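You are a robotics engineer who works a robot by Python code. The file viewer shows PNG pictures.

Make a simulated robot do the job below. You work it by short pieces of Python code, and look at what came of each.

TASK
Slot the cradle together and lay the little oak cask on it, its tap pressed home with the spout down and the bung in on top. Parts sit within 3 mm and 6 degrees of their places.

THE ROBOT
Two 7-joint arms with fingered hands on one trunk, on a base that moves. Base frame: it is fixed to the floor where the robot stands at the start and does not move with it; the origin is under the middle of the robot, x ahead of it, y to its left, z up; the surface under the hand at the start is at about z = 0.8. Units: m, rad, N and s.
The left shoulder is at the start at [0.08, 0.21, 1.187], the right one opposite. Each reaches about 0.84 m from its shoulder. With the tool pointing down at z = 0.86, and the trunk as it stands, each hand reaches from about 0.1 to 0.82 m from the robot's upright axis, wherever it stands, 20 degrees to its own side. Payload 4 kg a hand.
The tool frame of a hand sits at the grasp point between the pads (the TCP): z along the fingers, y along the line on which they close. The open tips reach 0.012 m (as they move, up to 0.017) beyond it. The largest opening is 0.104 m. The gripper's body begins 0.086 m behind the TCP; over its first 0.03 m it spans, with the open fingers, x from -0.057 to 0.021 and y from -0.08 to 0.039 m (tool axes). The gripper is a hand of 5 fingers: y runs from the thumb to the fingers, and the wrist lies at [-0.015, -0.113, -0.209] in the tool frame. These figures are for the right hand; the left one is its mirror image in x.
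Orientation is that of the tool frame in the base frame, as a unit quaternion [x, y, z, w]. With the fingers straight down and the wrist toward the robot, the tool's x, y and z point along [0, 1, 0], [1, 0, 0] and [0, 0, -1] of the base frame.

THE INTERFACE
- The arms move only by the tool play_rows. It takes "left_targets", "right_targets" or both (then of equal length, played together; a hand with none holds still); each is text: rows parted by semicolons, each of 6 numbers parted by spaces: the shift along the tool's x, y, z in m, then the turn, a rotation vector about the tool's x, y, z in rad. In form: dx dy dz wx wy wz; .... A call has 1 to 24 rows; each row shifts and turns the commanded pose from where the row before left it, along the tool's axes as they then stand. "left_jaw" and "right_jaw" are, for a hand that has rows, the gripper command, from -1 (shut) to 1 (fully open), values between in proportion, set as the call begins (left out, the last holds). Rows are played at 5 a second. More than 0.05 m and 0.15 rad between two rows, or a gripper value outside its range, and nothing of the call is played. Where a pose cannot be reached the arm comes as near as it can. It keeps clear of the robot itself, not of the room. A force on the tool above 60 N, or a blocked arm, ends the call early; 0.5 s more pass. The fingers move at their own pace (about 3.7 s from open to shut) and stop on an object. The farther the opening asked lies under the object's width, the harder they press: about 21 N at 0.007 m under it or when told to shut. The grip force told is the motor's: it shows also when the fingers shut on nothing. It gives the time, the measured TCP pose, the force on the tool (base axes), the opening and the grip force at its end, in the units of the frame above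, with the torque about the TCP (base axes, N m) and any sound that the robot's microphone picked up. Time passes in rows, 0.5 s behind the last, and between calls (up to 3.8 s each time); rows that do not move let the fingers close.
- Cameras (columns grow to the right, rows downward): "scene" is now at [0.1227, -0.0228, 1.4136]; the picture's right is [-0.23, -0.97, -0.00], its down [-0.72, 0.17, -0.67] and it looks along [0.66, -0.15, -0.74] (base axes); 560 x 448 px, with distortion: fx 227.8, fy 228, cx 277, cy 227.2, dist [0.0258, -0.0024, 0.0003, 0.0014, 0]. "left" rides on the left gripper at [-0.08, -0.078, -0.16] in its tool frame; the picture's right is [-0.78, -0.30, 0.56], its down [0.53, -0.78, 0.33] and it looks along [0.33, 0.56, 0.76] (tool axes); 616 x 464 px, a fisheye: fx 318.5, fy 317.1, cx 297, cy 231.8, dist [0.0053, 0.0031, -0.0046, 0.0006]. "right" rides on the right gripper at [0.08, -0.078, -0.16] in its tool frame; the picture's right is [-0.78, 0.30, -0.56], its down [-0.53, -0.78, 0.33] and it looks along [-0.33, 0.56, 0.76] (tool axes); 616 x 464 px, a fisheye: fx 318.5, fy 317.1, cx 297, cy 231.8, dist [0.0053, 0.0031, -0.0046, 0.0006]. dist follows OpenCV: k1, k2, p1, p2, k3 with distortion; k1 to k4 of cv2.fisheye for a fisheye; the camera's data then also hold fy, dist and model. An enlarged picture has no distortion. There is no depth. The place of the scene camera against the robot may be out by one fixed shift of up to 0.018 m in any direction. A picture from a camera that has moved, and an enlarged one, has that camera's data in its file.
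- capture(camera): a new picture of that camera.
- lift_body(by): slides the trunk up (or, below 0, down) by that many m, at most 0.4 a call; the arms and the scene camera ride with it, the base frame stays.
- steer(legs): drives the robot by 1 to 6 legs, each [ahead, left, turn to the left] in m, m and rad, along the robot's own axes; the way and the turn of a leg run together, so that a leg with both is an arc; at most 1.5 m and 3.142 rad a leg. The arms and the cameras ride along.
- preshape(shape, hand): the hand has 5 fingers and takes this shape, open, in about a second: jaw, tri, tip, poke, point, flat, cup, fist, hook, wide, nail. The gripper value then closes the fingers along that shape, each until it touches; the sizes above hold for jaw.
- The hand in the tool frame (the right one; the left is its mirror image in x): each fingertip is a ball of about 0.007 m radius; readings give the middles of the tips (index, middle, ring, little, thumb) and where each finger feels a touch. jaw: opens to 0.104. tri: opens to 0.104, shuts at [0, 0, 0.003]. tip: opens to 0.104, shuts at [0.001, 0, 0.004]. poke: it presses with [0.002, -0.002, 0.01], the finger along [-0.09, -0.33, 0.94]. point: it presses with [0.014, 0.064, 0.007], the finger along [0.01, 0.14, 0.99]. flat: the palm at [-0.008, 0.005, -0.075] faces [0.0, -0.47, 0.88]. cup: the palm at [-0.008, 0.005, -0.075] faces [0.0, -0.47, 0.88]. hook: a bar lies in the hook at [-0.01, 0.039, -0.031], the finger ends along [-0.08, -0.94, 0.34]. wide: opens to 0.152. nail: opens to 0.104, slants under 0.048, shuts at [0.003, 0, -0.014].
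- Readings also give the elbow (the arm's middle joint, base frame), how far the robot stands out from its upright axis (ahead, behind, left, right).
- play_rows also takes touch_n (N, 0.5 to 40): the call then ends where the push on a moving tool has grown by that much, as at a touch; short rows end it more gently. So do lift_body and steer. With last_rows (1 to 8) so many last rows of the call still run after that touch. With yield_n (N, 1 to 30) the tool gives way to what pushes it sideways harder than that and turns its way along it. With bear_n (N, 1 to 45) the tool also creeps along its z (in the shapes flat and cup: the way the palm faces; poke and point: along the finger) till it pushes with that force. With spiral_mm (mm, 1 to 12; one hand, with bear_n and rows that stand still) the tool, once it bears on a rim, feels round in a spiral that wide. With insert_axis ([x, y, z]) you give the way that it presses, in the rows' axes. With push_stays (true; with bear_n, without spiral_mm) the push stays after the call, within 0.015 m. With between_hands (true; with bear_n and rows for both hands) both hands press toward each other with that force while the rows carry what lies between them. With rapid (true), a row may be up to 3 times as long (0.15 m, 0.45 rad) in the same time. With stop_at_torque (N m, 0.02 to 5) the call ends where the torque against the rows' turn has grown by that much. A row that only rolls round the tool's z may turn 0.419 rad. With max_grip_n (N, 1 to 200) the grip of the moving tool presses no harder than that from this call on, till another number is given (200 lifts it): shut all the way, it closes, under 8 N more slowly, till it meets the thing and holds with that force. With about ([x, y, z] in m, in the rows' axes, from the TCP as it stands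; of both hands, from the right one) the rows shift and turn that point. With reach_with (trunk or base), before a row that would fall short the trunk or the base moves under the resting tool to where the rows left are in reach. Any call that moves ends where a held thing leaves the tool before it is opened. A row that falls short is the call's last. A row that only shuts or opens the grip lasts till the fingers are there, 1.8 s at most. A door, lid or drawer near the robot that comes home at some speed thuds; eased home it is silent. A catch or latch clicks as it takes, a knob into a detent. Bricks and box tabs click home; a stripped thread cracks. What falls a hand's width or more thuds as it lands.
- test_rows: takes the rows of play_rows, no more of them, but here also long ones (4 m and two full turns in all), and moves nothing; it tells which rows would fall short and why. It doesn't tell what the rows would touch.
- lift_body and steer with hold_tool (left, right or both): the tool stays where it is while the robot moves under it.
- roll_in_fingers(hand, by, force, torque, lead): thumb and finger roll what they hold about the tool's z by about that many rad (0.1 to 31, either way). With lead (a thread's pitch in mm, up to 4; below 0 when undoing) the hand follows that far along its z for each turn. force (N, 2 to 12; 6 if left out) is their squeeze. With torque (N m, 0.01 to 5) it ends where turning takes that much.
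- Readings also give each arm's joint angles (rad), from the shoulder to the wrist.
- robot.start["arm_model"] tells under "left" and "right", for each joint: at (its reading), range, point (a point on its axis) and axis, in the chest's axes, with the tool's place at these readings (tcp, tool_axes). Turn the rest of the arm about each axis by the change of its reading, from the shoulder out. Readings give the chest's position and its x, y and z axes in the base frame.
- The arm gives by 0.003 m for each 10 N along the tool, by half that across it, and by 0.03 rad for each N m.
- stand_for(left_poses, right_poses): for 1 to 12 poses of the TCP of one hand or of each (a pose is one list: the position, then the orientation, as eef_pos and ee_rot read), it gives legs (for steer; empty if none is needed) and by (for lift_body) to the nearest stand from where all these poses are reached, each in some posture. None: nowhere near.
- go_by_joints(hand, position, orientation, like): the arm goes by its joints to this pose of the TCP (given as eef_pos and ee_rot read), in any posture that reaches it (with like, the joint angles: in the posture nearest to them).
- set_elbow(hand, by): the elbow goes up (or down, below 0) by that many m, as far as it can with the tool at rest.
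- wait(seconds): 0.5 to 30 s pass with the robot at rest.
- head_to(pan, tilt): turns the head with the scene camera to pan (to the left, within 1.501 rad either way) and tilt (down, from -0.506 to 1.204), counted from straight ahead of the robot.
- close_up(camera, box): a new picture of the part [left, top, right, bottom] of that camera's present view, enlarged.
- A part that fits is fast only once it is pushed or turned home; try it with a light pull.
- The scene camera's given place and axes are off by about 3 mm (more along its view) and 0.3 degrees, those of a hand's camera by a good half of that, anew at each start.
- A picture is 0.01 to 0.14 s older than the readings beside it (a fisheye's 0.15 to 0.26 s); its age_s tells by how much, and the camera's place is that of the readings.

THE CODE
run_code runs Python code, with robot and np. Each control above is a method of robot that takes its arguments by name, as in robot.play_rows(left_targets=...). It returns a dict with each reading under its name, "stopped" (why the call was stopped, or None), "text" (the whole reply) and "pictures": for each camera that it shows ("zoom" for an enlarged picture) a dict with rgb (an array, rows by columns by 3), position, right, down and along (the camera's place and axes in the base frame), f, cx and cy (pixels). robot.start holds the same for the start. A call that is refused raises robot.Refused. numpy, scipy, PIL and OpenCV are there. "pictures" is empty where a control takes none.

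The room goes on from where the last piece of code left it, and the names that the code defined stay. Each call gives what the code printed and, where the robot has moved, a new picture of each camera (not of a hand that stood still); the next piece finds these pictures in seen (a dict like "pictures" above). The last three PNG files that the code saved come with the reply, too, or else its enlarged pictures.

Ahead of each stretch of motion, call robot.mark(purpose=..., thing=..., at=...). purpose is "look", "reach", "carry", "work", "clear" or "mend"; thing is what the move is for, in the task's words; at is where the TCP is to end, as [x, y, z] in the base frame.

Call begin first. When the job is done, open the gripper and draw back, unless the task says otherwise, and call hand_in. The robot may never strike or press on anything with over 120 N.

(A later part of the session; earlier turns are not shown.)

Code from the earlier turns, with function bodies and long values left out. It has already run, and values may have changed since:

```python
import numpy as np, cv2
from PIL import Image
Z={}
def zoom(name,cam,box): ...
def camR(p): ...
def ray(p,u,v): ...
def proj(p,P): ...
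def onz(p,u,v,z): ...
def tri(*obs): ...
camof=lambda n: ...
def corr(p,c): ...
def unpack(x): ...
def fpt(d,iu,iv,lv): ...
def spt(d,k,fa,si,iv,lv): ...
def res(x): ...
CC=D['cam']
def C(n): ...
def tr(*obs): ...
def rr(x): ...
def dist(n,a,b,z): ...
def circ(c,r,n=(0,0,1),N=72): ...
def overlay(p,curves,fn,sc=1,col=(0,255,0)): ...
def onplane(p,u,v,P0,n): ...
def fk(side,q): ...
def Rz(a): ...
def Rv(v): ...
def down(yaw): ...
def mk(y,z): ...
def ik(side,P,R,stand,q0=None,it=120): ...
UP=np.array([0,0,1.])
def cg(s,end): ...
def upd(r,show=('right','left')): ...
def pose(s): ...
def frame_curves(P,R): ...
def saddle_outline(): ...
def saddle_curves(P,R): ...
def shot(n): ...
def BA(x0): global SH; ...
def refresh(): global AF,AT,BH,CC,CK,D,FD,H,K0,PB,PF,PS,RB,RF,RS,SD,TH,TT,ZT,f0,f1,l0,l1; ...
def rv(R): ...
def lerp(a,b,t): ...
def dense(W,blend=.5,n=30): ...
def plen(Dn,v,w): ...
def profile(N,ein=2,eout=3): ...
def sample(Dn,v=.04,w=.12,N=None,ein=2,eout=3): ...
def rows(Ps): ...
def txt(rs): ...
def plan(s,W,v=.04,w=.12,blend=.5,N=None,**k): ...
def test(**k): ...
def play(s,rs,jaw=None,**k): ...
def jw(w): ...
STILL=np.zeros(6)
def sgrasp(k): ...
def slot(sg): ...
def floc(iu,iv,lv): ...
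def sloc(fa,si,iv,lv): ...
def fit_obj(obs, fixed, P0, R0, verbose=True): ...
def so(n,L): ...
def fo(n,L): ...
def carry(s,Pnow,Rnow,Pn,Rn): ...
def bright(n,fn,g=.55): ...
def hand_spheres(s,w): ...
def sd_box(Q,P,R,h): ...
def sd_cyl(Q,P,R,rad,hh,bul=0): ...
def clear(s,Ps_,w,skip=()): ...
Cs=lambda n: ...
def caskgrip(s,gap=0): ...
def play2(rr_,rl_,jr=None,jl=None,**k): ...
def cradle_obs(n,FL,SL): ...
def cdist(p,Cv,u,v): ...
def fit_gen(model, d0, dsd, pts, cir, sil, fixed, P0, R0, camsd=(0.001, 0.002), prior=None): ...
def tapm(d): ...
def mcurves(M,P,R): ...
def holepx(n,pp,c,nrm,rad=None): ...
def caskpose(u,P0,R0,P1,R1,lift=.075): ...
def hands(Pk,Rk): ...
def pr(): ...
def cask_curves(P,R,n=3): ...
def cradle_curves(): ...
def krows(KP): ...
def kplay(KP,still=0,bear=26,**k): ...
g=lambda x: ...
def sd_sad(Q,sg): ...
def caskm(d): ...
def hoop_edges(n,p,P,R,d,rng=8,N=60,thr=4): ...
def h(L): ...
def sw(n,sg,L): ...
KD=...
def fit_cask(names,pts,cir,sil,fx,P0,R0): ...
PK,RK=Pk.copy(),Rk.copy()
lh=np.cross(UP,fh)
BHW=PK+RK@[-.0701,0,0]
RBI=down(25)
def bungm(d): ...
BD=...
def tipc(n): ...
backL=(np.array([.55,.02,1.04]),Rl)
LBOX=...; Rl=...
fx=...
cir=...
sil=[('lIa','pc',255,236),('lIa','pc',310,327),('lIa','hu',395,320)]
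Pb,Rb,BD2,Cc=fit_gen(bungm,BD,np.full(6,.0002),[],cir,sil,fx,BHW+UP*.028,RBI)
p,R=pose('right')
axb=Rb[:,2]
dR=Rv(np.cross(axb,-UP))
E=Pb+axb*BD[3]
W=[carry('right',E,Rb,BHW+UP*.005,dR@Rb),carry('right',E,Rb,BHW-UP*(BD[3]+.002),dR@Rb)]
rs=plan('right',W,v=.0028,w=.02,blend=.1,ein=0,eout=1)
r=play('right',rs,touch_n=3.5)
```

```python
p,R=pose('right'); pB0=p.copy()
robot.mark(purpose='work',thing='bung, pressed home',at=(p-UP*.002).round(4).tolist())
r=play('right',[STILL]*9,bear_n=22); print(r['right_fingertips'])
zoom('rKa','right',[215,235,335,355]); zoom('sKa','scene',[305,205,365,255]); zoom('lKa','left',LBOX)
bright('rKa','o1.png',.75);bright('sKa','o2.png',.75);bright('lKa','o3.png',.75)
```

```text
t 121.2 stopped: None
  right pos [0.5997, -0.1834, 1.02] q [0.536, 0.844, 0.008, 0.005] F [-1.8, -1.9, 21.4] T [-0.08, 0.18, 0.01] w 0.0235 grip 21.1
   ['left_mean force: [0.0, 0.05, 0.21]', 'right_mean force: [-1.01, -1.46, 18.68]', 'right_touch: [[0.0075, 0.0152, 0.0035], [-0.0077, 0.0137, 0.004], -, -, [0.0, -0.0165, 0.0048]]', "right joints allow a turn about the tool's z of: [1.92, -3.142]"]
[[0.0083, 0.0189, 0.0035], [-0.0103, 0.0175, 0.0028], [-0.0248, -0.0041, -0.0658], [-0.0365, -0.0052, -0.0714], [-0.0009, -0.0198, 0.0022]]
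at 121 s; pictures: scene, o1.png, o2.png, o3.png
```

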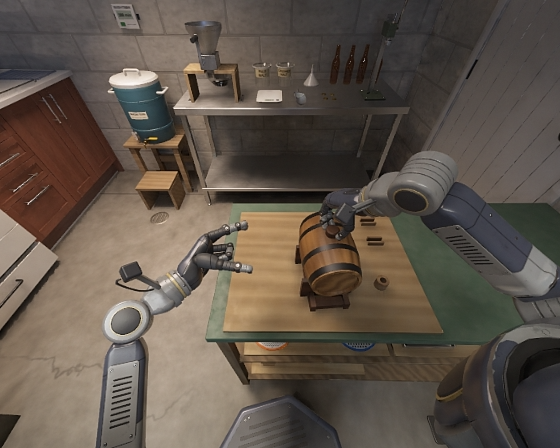

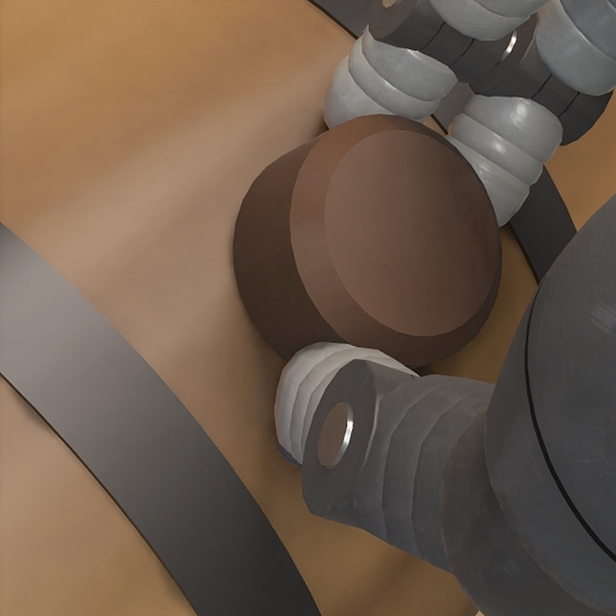

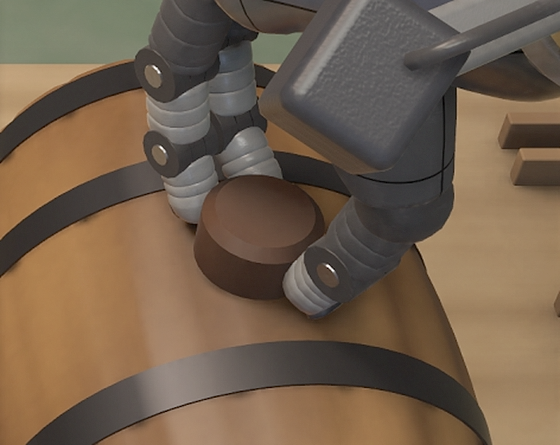

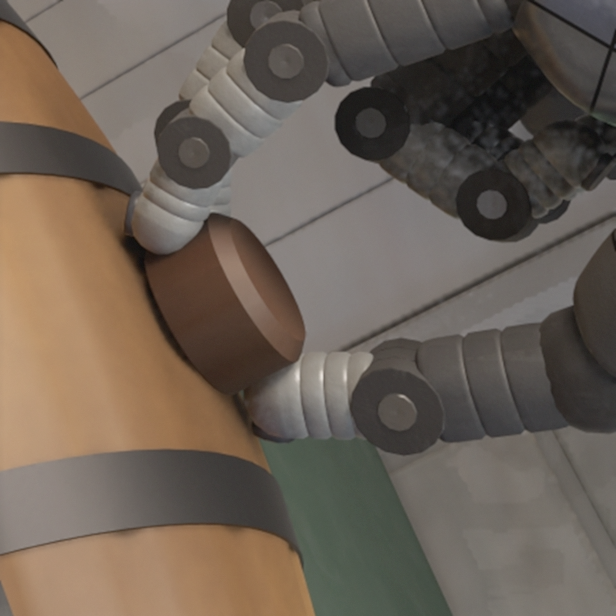

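```python
r=play('right',[STILL]*6,bear_n=35); print(r['right_fingertips'])
zoom('sLa','scene',[305,205,365,255]); zoom('lLa','left',LBOX)
bright('sLa','o2.png',.75);bright('lLa','o3.png',.75)
```

```text
t 122.6 stopped: None
  right pos [0.5994, -0.1836, 1.0196] q [0.536, 0.844, 0.008, 0.005] F [-3.5, -2.2, 34.6] T [-0.12, 0.48, 0.03] w 0.0241 grip 20.4
   ['left_mean force: [-0.02, 0.08, -0.13]', 'right_mean force: [-2.03, -2.58, 32.43]', 'right_touch: [[0.008, 0.0159, 0.004], [-0.0062, 0.0139, 0.0034], -, -, [0.0009, -0.0184, 0.0065]]', "right joints allow a turn about the tool's z of: [2.269, -3.491]"]
[[0.008, 0.0201, 0.0047], [-0.01, 0.0178, 0.0025], [-0.0248, -0.0041, -0.0658], [-0.0365, -0.0052, -0.0714], [-0.0009, -0.0198, 0.0022]]
at 123 s; pictures: scene, o2.png, o3.png
```

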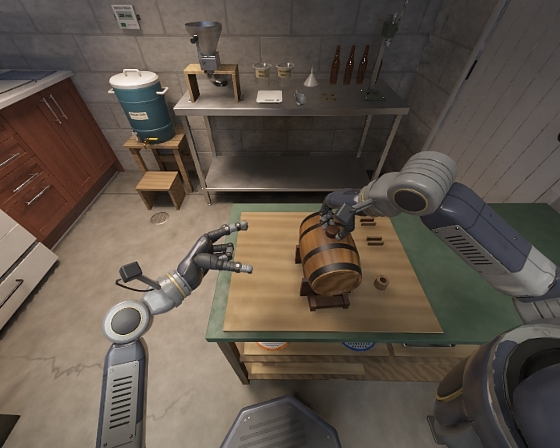

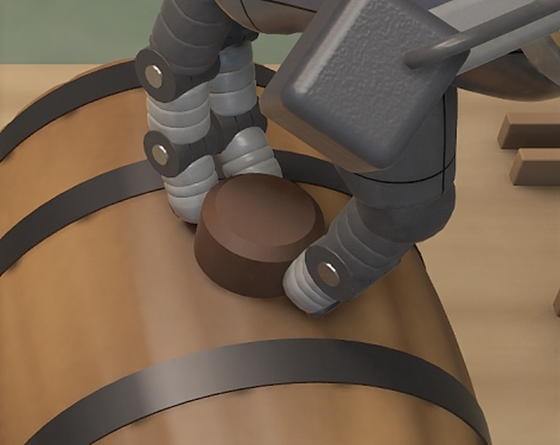

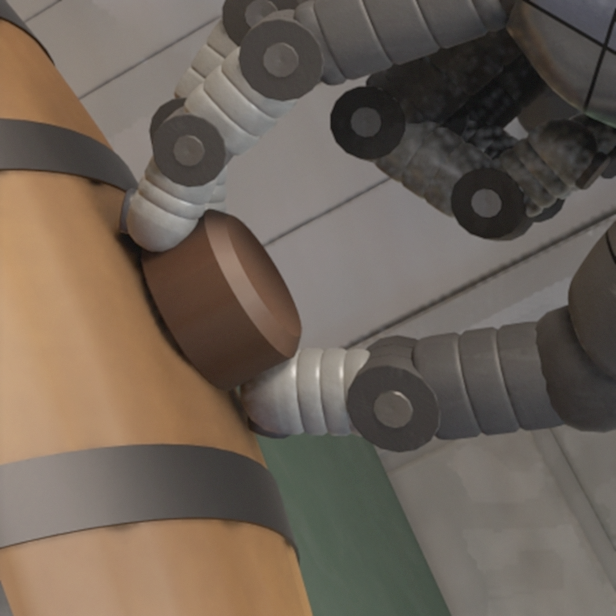

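```python
p,R=pose('right')
robot.mark(purpose='work',thing='bung, light pull to check it',at=(p+UP*.003).round(4).tolist())
rs=rows([(p+UP*z,R) for z in [0,.003,.006,.0085,.0105,.012]])+[STILL]*2
r=play('right',rs); print(r['right_fingertips'])
zoom('sMa','scene',[305,205,365,255]); zoom('lMa','left',LBOX)
bright('sMa','o2.png',.75);bright('lMa','o3.png',.75)
```

```text
t 124.1 stopped: None
  right pos [0.5998, -0.1835, 1.0198] q [0.536, 0.844, 0.008, 0.005] F [-1.6, -0.9, 10.5] T [-0.03, 0.07, 0.02] w 0.0242 grip 20.9
   ['left_mean force: [-0.25, -0.17, -0.22]', 'right_mean force: [-1.45, -1.39, 10.14]', 'right_touch: [[0.0068, 0.0158, 0.004], [-0.0066, 0.0137, 0.0031], -, -, [-0.0002, -0.0152, 0.0035]]', "right joints allow a turn about the tool's z of: [1.745, -2.967]"]
[[0.008, 0.0201, 0.0047], [-0.0105, 0.017, 0.0021], [-0.0248, -0.0041, -0.0658], [-0.0365, -0.0052, -0.0714], [-0.0009, -0.0198, 0.0022]]
at 124 s; pictures: scene, o2.png, o3.png
```

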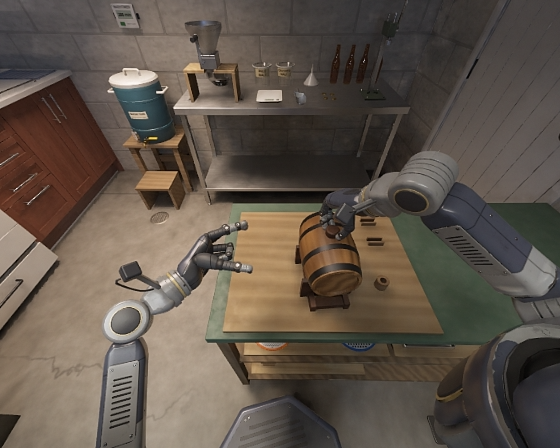

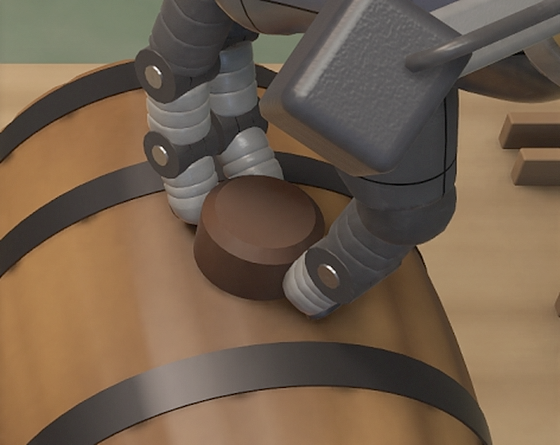

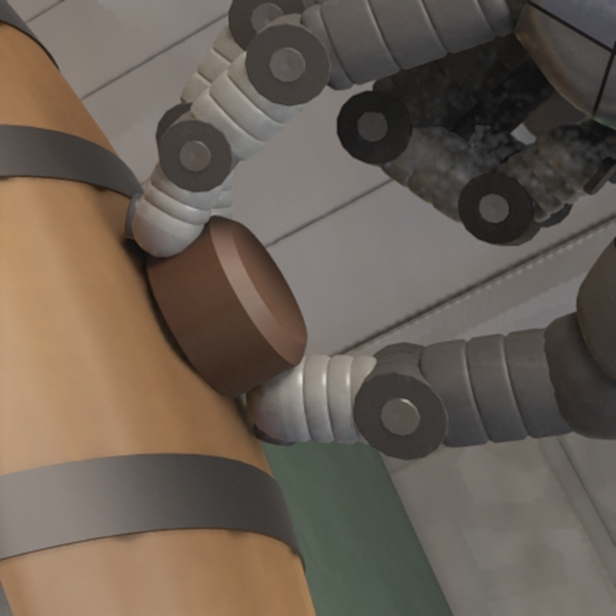

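```python
p,R=pose('right')
rs=rows([(p+UP*z,R) for z in [0,.0025,.005,.007,.0085,.0095]])+[STILL]*2
r=play('right',rs); print(r['right_fingertips'])
zoom('sNa','scene',[305,205,365,255]); zoom('lNa','left',LBOX)
bright('sNa','o2.png',.75);bright('lNa','o3.png',.75)
```

```text
t 125.6 stopped: None
  right pos [0.5988, -0.1841, 1.0256] q [0.536, 0.844, 0.009, 0.004] F [-0.3, -0.4, 0.3] T [0.0, 0.02, 0.01] w 0.0236 grip 21.0
   ['left_mean force: [-0.02, -0.36, -0.22]', 'right_mean force: [-0.81, -0.17, -0.17]', 'right_touch: [[0.0074, 0.0165, 0.0037], [-0.0069, 0.0142, 0.0034], -, -, [0.0004, -0.0155, 0.0018]]', "right joints allow a turn about the tool's z of: [1.571, -2.793]"]
[[0.0089, 0.02, 0.0036], [-0.0105, 0.017, 0.0021], [-0.0248, -0.0041, -0.0658], [-0.0365, -0.0052, -0.0714], [0.0005, -0.0191, 0.0017]]
at 126 s; pictures: scene, right, o2.png, o3.png
```

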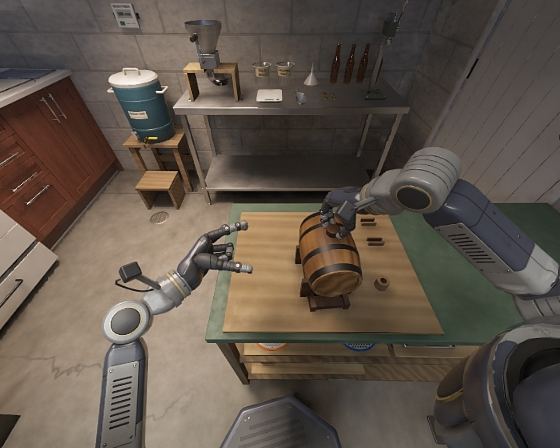

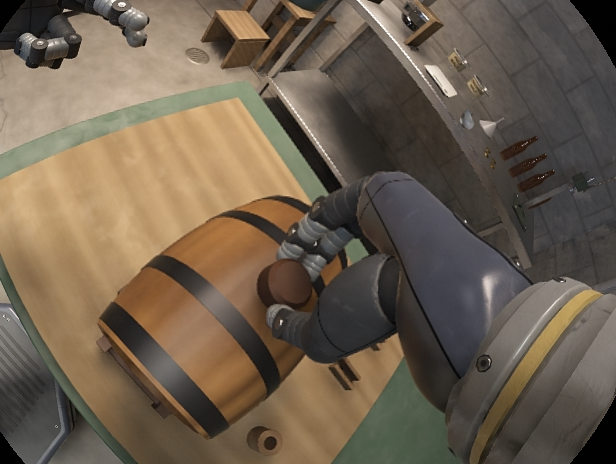

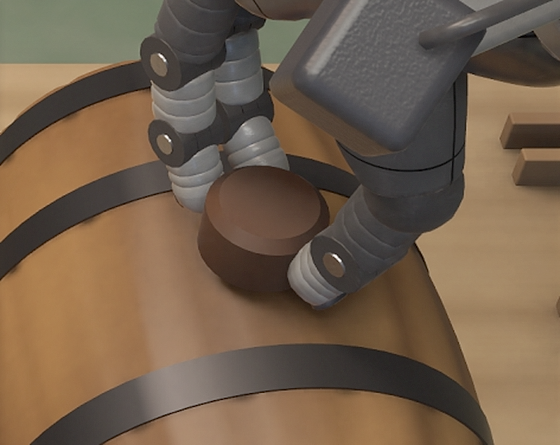

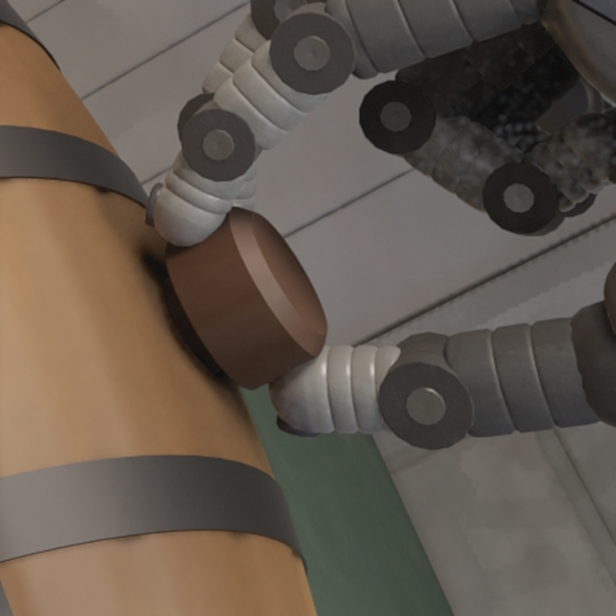

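```python
p,R=pose('right'); dR=Rz(np.radians(58)); c=np.r_[BHW[:2],p[2]]
tg=(c+dR@(p-c)+UP*.021,dR@R)
robot.mark(purpose='mend',thing='bung, lifted clear to press it home again',at=tg[0].round(4).tolist())
rs=plan('right',[(p+UP*.018,lerp((p,R),tg,.1)[1]),tg],v=.007,w=.14,blend=[(.3,.2)],ein=1,eout=2); print(len(rs)); t=test(right=rs)
if 'every row' in t['text']:
    r=play('right',rs+[STILL]); print(r['right_fingertips'],r['right_joint angles'])
    zoom('rOa','right',[215,235,335,355]); zoom('sOa','scene',[305,205,365,255]); zoom('lOa','left',LBOX)
    bright('rOa','o1.png',.75);bright('sOa','o2.png',.75);bright('lOa','o3.png',.75)
```

```text
11
every row is in reach
right fingertips at the last pose, as now bent (base frame): [[0.595, -0.163, 1.042], [0.613, -0.168, 1.042], [0.626, -0.192, 1.111], [0.637, -0.195, 1.116], [0.599, -0.203, 1.043]]
t 128.5 stopped: None
  right pos [0.6014, -0.1847, 1.0454] q [0.06, 0.998, 0.011, -0.002] F [-0.2, 0.2, 0.3] T [-0.01, 0.0, 0.01] w 0.0235 grip 20.5
   ['right_touch: [[0.0061, 0.0154, 0.0038], [-0.0078, 0.0139, 0.0029], -, -, [-0.0019, -0.0142, 0.0021]]', "right joints allow a turn about the tool's z of: [2.269, -1.396]"]
[[0.0089, 0.02, 0.0036], [-0.0102, 0.0181, 0.0039], [-0.0248, -0.0041, -0.0658], [-0.0365, -0.0052, -0.0714], [-0.0007, -0.0188, 0.0023]] [1.07, 1.262, -0.984, 1.665, 1.749, -1.667, -0.677]
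at 128 s; pictures: scene, right, o1.png, o2.png, o3.png
```

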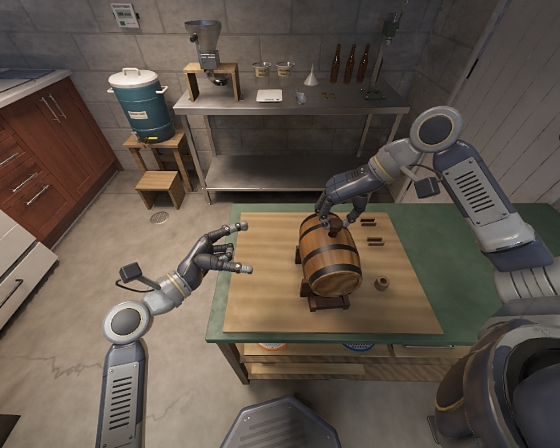

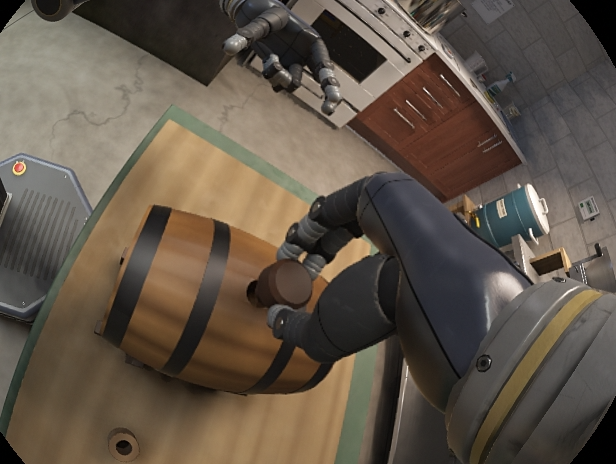

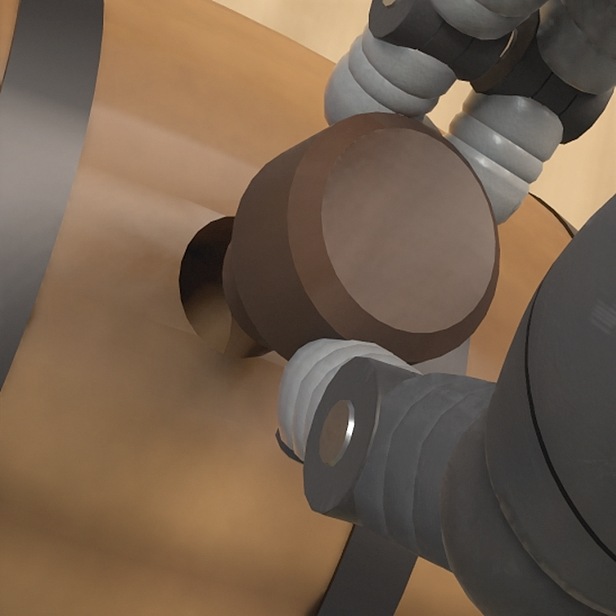

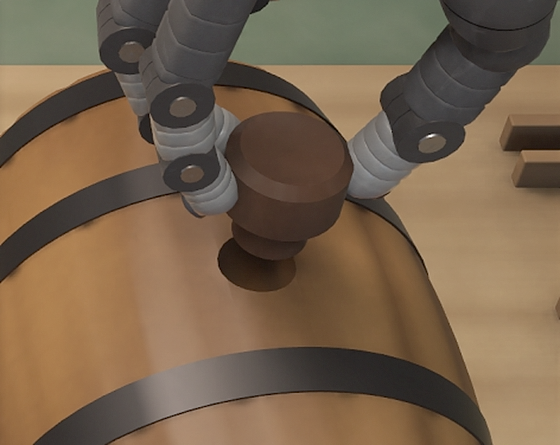

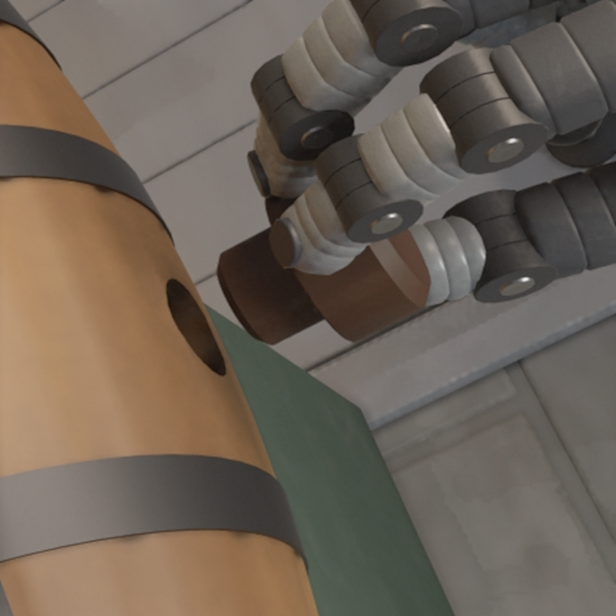

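```python
fx=[holepx('rOa',[(178,280),(188,246),(210,224),(234,215),(190,322),(212,347),(250,358)],BHW,UP,.0105),holepx('sOa',[(218,260),(227,280),(259,292),(287,284),(297,266),(227,240)],BHW,UP),('lOa',BHW,196,327)]
cir=[('rOa','top',*a) for a in [(321,218),(397,127),(494,243),(420,333),(347,291),(342,157)]]+[('rOa','ht',*a) for a in [(287,218),(384,112),(499,255),(307,291),(307,152),(446,355)]]+[('rOa','hu',*a) for a in [(230,256),(245,192),(248,318),(277,353)]]+\
[('lOa','pc',*a) for a in [(222,253),(272,344)]]+[('lOa','pe',*a) for a in [(216,270),(258,339),(230,305)]]+[('lOa','hu',*a) for a in [(265,197),(353,341),(310,297)]]+[('lOa','ht',*a) for a in [(420,308),(378,258)]]+\
[('sOa','top',*a) for a in [(239,146),(291,111),(345,151),(293,184)]]+[('sOa','ht',*a) for a in [(226,153),(291,203),(353,162)]]+[('sOa','hu',*a) for a in [(245,229),(282,241),(320,231)]]+[('sOa','pc',*a) for a in [(232,230),(268,261),(301,250)]]
sil=[('lOa','pc',248,239),('lOa','pc',300,331),('lOa','hu',388,326)]
Pb,Rb,BD2,Cc=fit_gen(bungm,BD,np.full(6,.0002),[],cir,sil,fx,BHW+UP*.026,RBI)
E=Pb+Rb[:,2]*BD[3]; print('end rel',E-BHW,'axis',Rb[:,2],BD2); p,R=pose('right'); print(R.T@(Pb-p))
axb=Rb[:,2]; dR=Rv(np.cross(axb,-UP))
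if np.linalg.norm((E-BHW)[:2])<.004 and axb[2]<-.997:
    W=[carry('right',E,Rb,BHW+UP*.004,dR@Rb),carry('right',E,Rb,BHW-UP*(BD[3]+.002),dR@Rb)]
    robot.mark(purpose='work',thing='bung, pressed home',at=(W[1][0]+UP*.002).round(4).tolist())
    rs=plan('right',W,v=.0028,w=.02,blend=.1,ein=0,eout=1); print(len(rs),W[1][0])
    r=play('right',rs,touch_n=3.5); print(r['right_fingertips'])
    zoom('sPa','scene',[305,205,365,255]); zoom('lPa','left',LBOX)
    bright('sPa','o2.png',.75);bright('lPa','o3.png',.75)
```

```text
rOa hole [0.0006 0.001  0.    ] 0.010472998092468534
sOa hole [-0.      0.0014  0.    ] 0.010458424602240918
res [-0.8 -1.2  1.   0.1  0.   2.2 -0.5 -0.5  0.9  1.3  0.5 -0.8 -0.8  0.8 -0.7  0.4  0.2  0.9 -1.1  0.7 -0.3  0.4  0.7  0.5 -1.2  0.6 -1.2 -0.3 -1.3
  0.3 -0.2 -1.7  0.4  0.2 -0.2  3.   1.  -1.7  0.  -0.1 -0.2  1.  -0.5  0.4 -0.5  0.4  0.4 -0.7] 
sd [  0.1592   0.1764   0.2052   6.7273   6.1225 111.622    0.0745   0.1362   0.1049   0.1559   0.1765   0.0632] {'lO': array([-0.0005, -0.0001,  0.0004,  0.0002, -0.0007, -0.0003]), 'rO': array([-0.0005,  0.0003, -0.0009, -0.0007, -0.0004, -0.0003]), 'sO': array([ 0.0008, -0.0001, -0.0001,  0.0001,  0.0012,  0.0004])}
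end rel [ 0.0009 -0.0015  0.0101] axis [ 0.0008  0.001  -1.    ] [0.016  0.0148 0.0099 0.016  0.0082 0.003 ]
[ 0.0004 -0.0009  0.0114]
11 [ 0.6005 -0.1832  1.0174]
t 131.3 stopped: stopped in row 11 (right hand): the force on the tool changed by as much as was asked; the commanded pose now lies on the row's line, as far along as the tool got
  right pos [0.5996, -0.1834, 1.0198] q [0.06, 0.998, 0.011, -0.001] F [0.3, 1.6, 0.7] T [0.03, -0.04, -0.01] w 0.0234 grip 21.0
   ['right_touch: [[0.0075, 0.0165, 0.0038], [-0.0065, 0.0145, 0.0028], -, -, [-0.0003, -0.0157, 0.0021]]', "right joints allow a turn about the tool's z of: [2.618, -1.745]", "stopped in row 11 (right hand): the force on the tool changed by as much as was asked; the commanded pose now lies on the row's line, as far along as the tool got"]
[[0.0089, 0.02, 0.0036], [-0.0102, 0.0181, 0.0039], [-0.0248, -0.0041, -0.0658], [-0.0365, -0.0052, -0.0714], [0.0005, -0.0194, 0.0015]]
at 131 s; pictures: scene, right, o2.png, o3.png
```

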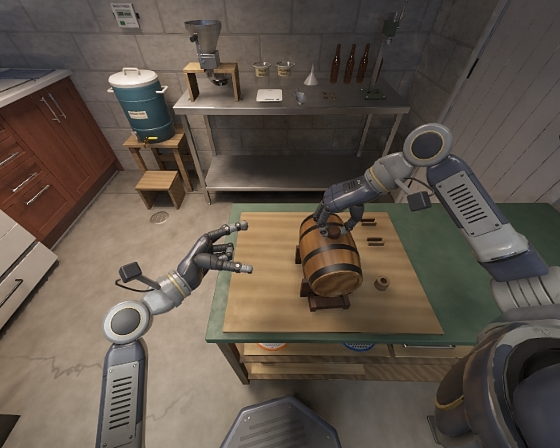

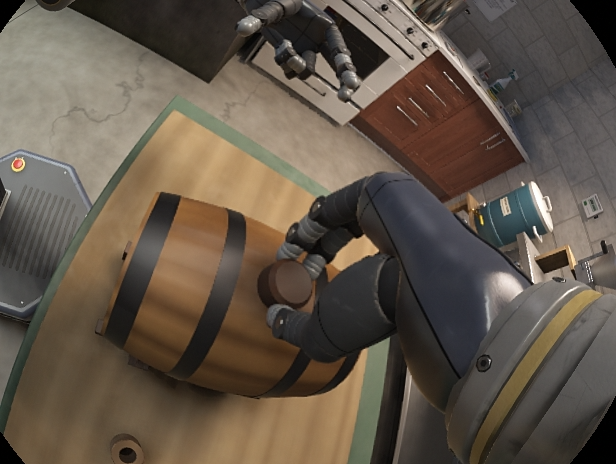

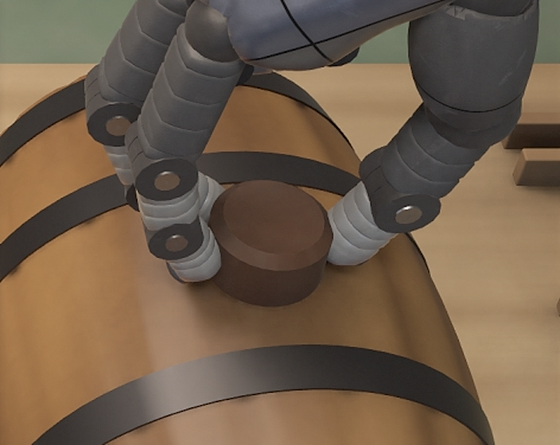

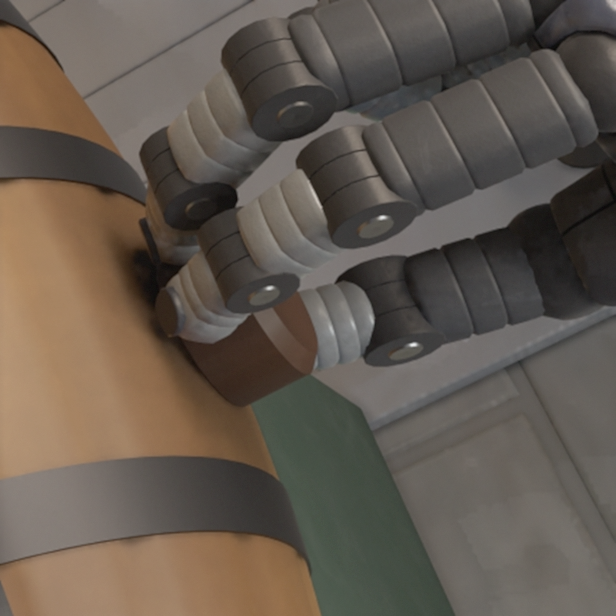

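```python
zoom('rPa','right',[215,235,335,355]); zoom('sPb','scene',[272,203,382,315]); zoom('lPb','left',[215,240,420,450])
def bung_scene(n,top,hu):
    A=holepx(n,top,BHW+UP*.0185,UP); B=holepx(n,hu,BHW+UP*.0005,UP,.016)
bung_scene('sPa',[(222,214),(273,180),(324,220),(275,254)],[(222,280),(240,300),(272,307),(305,298),(321,279)])
bung_scene('sJa',[(215,211),(266,177),(318,217),(268,250)],[(197,259),(215,289),(258,302)])
bright('rPa','o1.png',.75); Image.fromarray(cv2.resize((255*(Z['sPb']['rgb']/255.)**.7).astype(np.uint8),None,fx=2,fy=2,interpolation=cv2.INTER_CUBIC)).save('o2.png')
overlay(C('lPb'),mcurves({k:v for k,v in caskm(KD).items() if k in('top','cham','rim-','b1+')},PK,RK),'o3.png',2)
```

```text
sPa hole [-0.0011  0.0009  0.    ] 0.013126026355630581
sPa hole [-0.0014 -0.0005  0.    ] 0.01523059627864408
sJa hole [-0.      0.0021  0.    ] 0.013137755781224362
sJa hole [0.0001 0.002  0.    ] 0.0158210295383315
at 131 s; pictures: o1.png, o2.png, o3.png
```

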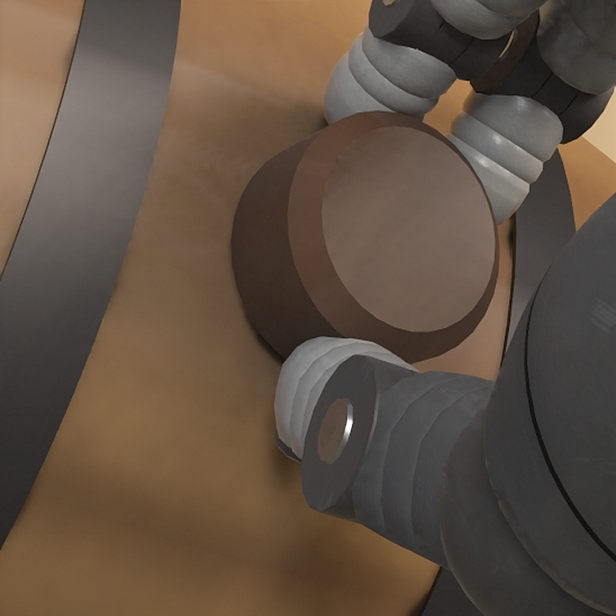

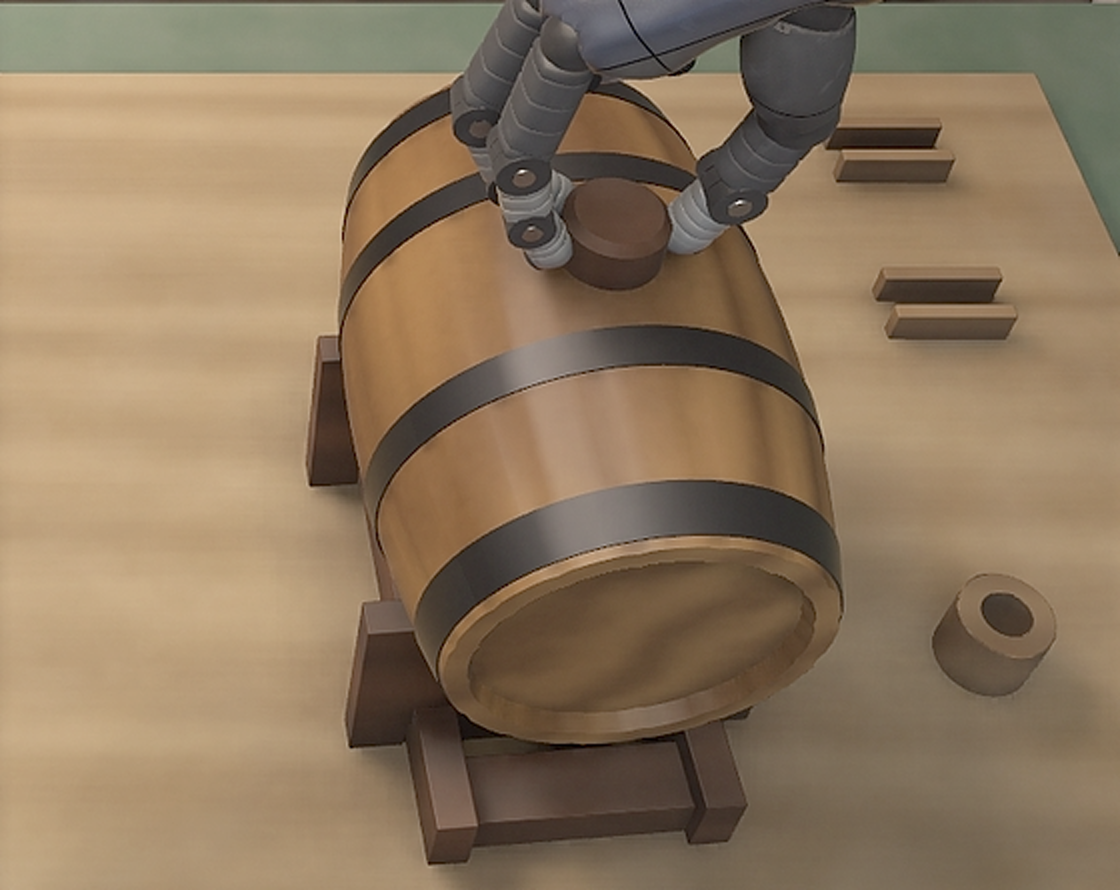

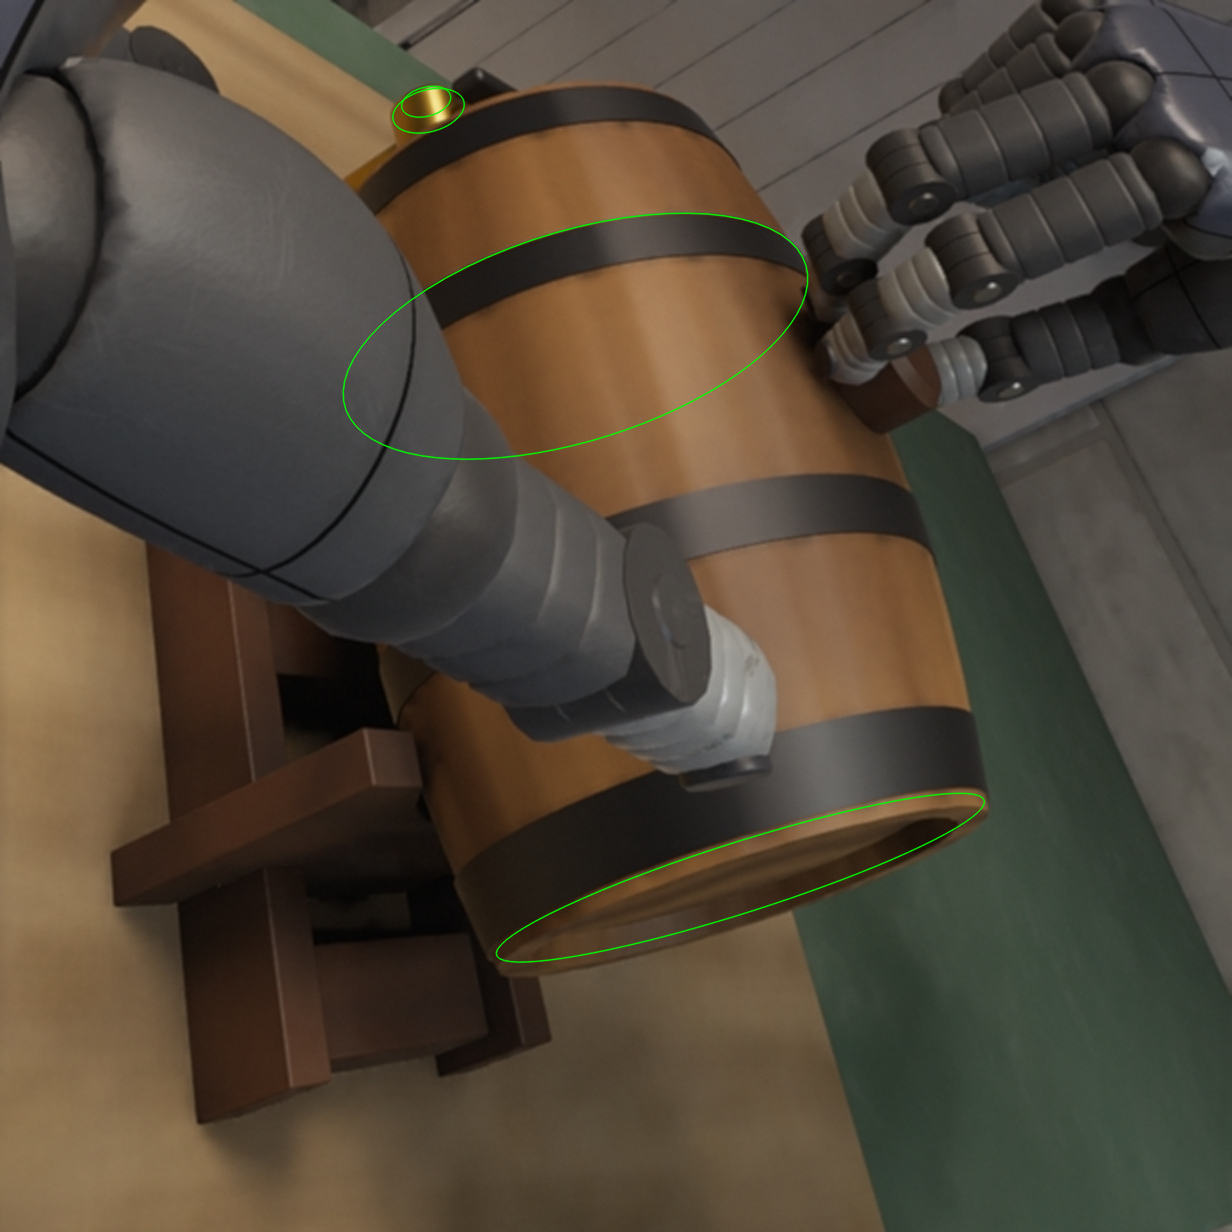

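```python
r=play('right',[STILL]*10,bear_n=28); print(r['right_fingertips'])
zoom('sQa','scene',[305,205,365,255]); zoom('lQa','left',LBOX)
bright('sQa','o2.png',.75);bright('lQa','o3.png',.75)
```

```text
t 133.4 stopped: None
  right pos [0.6001, -0.1836, 1.0162] q [0.062, 0.998, 0.015, 0.005] F [-0.1, -1.7, 28.0] T [0.01, -0.05, 0.02] w 0.0242 grip 21.7
   ['left_mean force: [-0.11, 0.05, 0.13]', 'right_mean force: [0.57, -1.49, 22.5]', 'right_touch: [[0.0085, 0.0161, 0.0051], [-0.0095, 0.0134, 0.0051], -, -, [-0.0002, -0.0167, 0.0044]]', "right joints allow a turn about the tool's z of: [3.316, -2.443]"]
[[0.0088, 0.0201, 0.0045], [-0.0099, 0.0169, 0.0014], [-0.0248, -0.0041, -0.0658], [-0.0365, -0.0052, -0.0714], [-0.0009, -0.0205, 0.0021]]
at 133 s; pictures: scene, right, o2.png, o3.png
```

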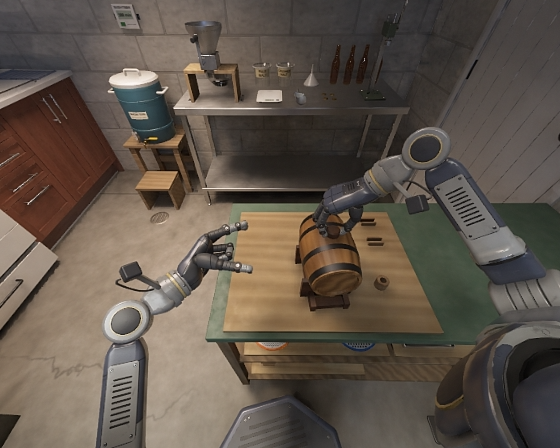

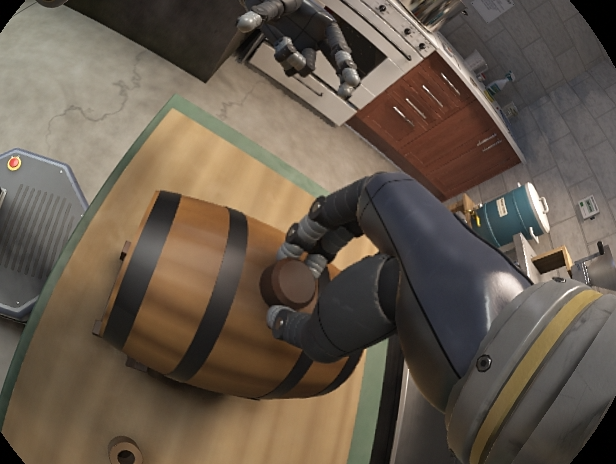

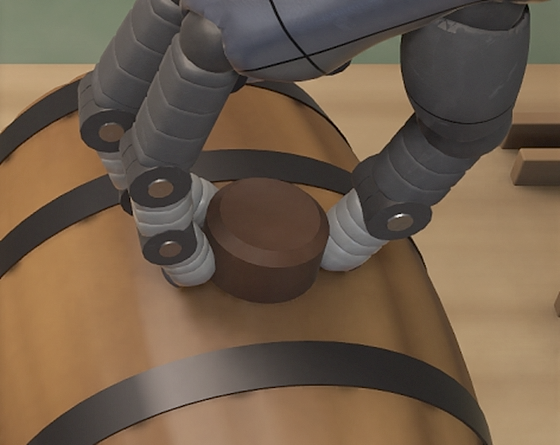

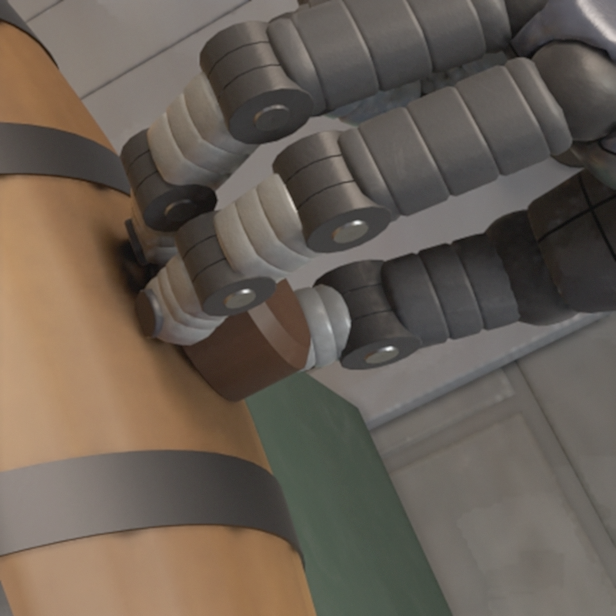

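```python
p,R=pose('right')
rs=rows([(p+UP*z,R) for z in [0,.004,.008,.0115,.013]])
r=play('right',rs)
robot.mark(purpose='reach',thing='top of the bung',at=(BHW+UP*.029).round(4).tolist())
r=play('right',[STILL],jaw=jw(.042))
p,R=pose('right'); top=(np.r_[p[:2],BHW[2]+.018+.012+.007],R)
r=play('right',plan('right',[top],v=.012,ein=1,eout=1))
r=play('right',[STILL],jaw=-1); print(r['right_fingertips'])
zoom('rRa','right',[215,235,335,355]);zoom('sRa','scene',[305,205,365,255]); zoom('lRa','left',LBOX)
bright('rRa','o1.png',.75);bright('sRa','o2.png',.75);bright('lRa','o3.png',.75)
```

```text
t 134.6 stopped: None
  right pos [0.6002, -0.183, 1.0186] q [0.06, 0.998, 0.01, -0.003] F [0.7, -0.6, 1.8] T [0.05, 0.0, 0.01] w 0.0237 grip 20.3
   ['right_touch: [[0.0073, 0.0158, 0.0036], [-0.0073, 0.0135, 0.0026], -, -, [-0.0002, -0.0153, 0.0018]]', "right joints allow a turn about the tool's z of: [2.618, -1.92]"]
t 136.1 stopped: None
  right pos [0.6002, -0.1819, 1.017] q [0.06, 0.998, 0.009, -0.004] F [1.3, 0.0, 0.3] T [-0.02, -0.01, 0.04] w 0.0428 grip 0.1
   ['left_mean force: [-0.07, 0.0, 0.0]', 'right_mean force: [0.13, -0.02, 0.61]', "right joints allow a turn about the tool's z of: [2.618, -1.92]"]
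t 137.4 stopped: None
  right pos [0.5988, -0.1831, 1.0467] q [0.06, 0.998, 0.009, -0.005] F [-0.1, -1.3, 0.2] T [-0.02, 0.0, 0.02] w 0.0428 grip 0.0
   ["right joints allow a turn about the tool's z of: [2.269, -1.396]"]
t 139.7 stopped: None
  right pos [0.5989, -0.1831, 1.0465] q [0.06, 0.998, 0.009, -0.004] F [0.3, 0.7, -0.3] T [0.01, -0.03, 0.01] w 0.0001 grip 11.2
   ['left_mean force: [-0.13, -0.02, -0.14]', 'right_mean force: [0.1, 0.18, 0.25]', "right joints allow a turn about the tool's z of: [2.269, -1.396]"]
[[0.0086, 0.0038, 0.0041], [-0.0092, 0.0043, 0.0049], [-0.025, -0.0067, -0.0566], [-0.0372, -0.0101, -0.0616], [0.0002, -0.0065, 0.0033]]
at 140 s; pictures: scene, right, o1.png, o2.png, o3.png
```

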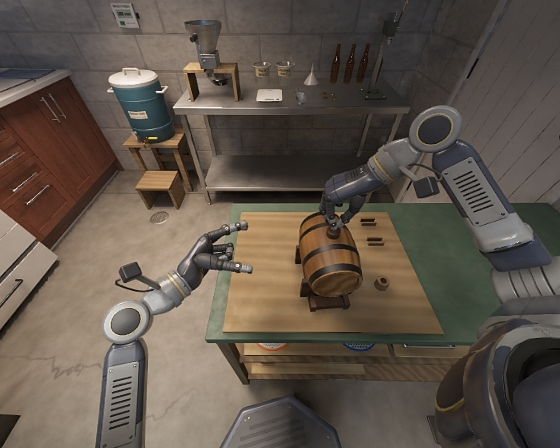

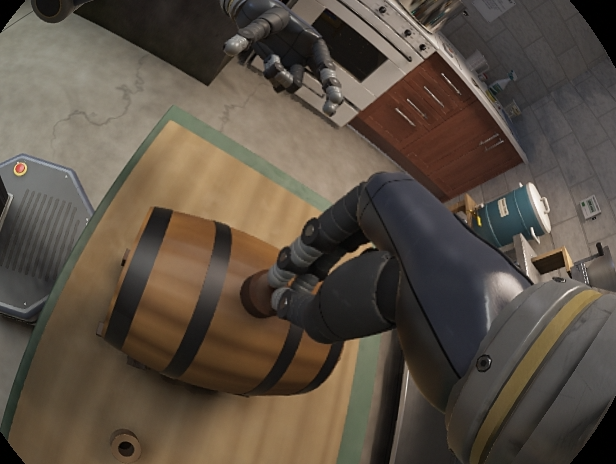

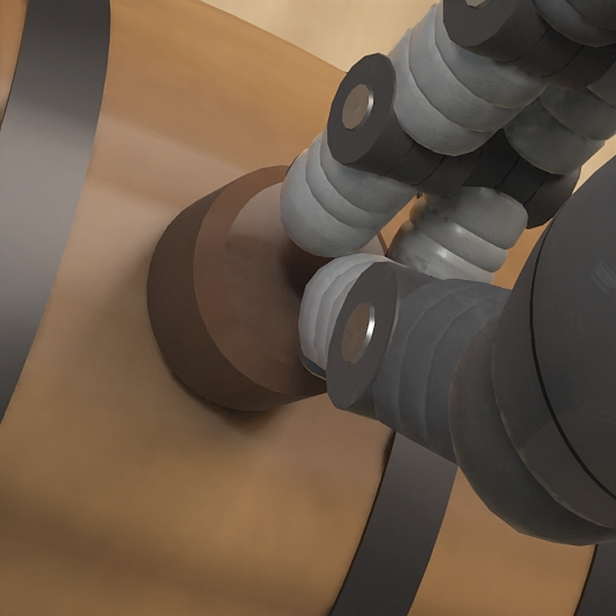

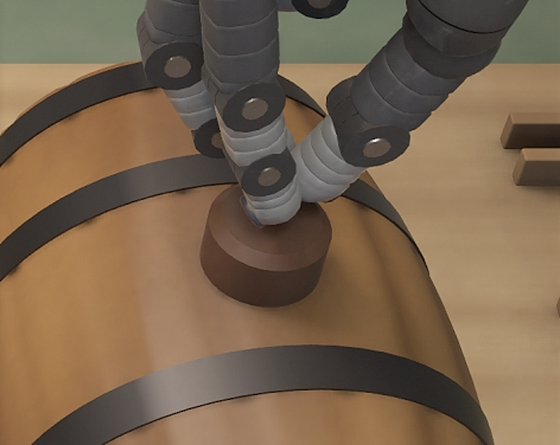

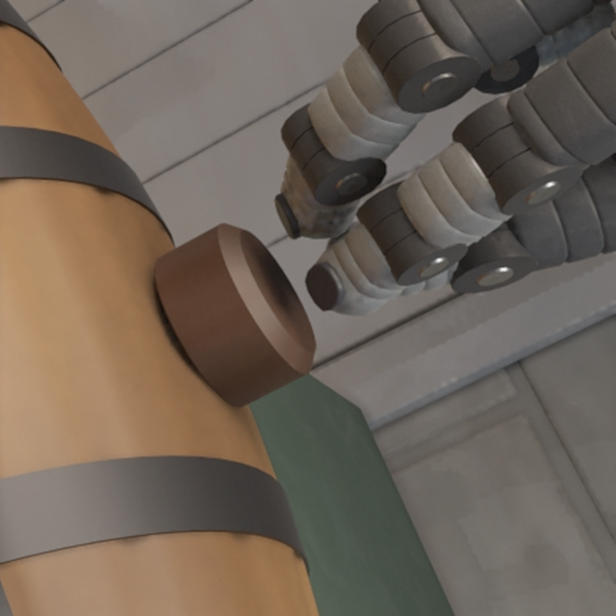

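```python
p,R=pose('right')
robot.mark(purpose='work',thing='bung, pressed home',at=(BHW+UP*.029).round(4).tolist())
tg=(np.r_[BHW[:2]+[-.0008,.0003],p[2]-.008],mk(R[:,1],-UP))
r=play('right',plan('right',[tg],v=.004,w=.02,ein=0,eout=1))
r=play('right',[STILL]*10,bear_n=38); print(r['right_fingertips'])
zoom('sSa','scene',[305,205,365,255]); zoom('lSa','left',LBOX)
bright('sSa','o2.png',.75);bright('lSa','o3.png',.75)
```

```text
t 140.8 stopped: None
  right pos [0.6012, -0.1832, 1.0375] q [0.06, 0.998, 0.001, 0.001] F [0.3, 0.1, 3.0] T [0.04, -0.01, 0.02] w 0.0001 grip 20.9
   ["right joints allow a turn about the tool's z of: [2.269, -1.571]"]
t 142.9 stopped: None
  right pos [0.5993, -0.1806, 1.0362] q [0.063, 0.998, 0.008, 0.004] F [2.7, 1.0, 38.5] T [0.04, 0.21, -0.02] w 0.0001 grip 20.8
   ['left_mean force: [0.0, -0.01, -0.2]', 'right_mean force: [1.88, 1.88, 31.22]', 'right_touch: [[0.0067, 0.0001, 0.0061], -, -, -, -]', "right joints allow a turn about the tool's z of: [2.618, -1.92]"]
[[0.0095, -0.0026, 0.0018], [-0.0096, -0.0016, 0.0018], [-0.0259, -0.0044, -0.0648], [-0.0369, -0.0056, -0.0701], [0.0002, -0.0007, 0.0001]]
at 143 s; pictures: scene, right, o2.png, o3.png
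```

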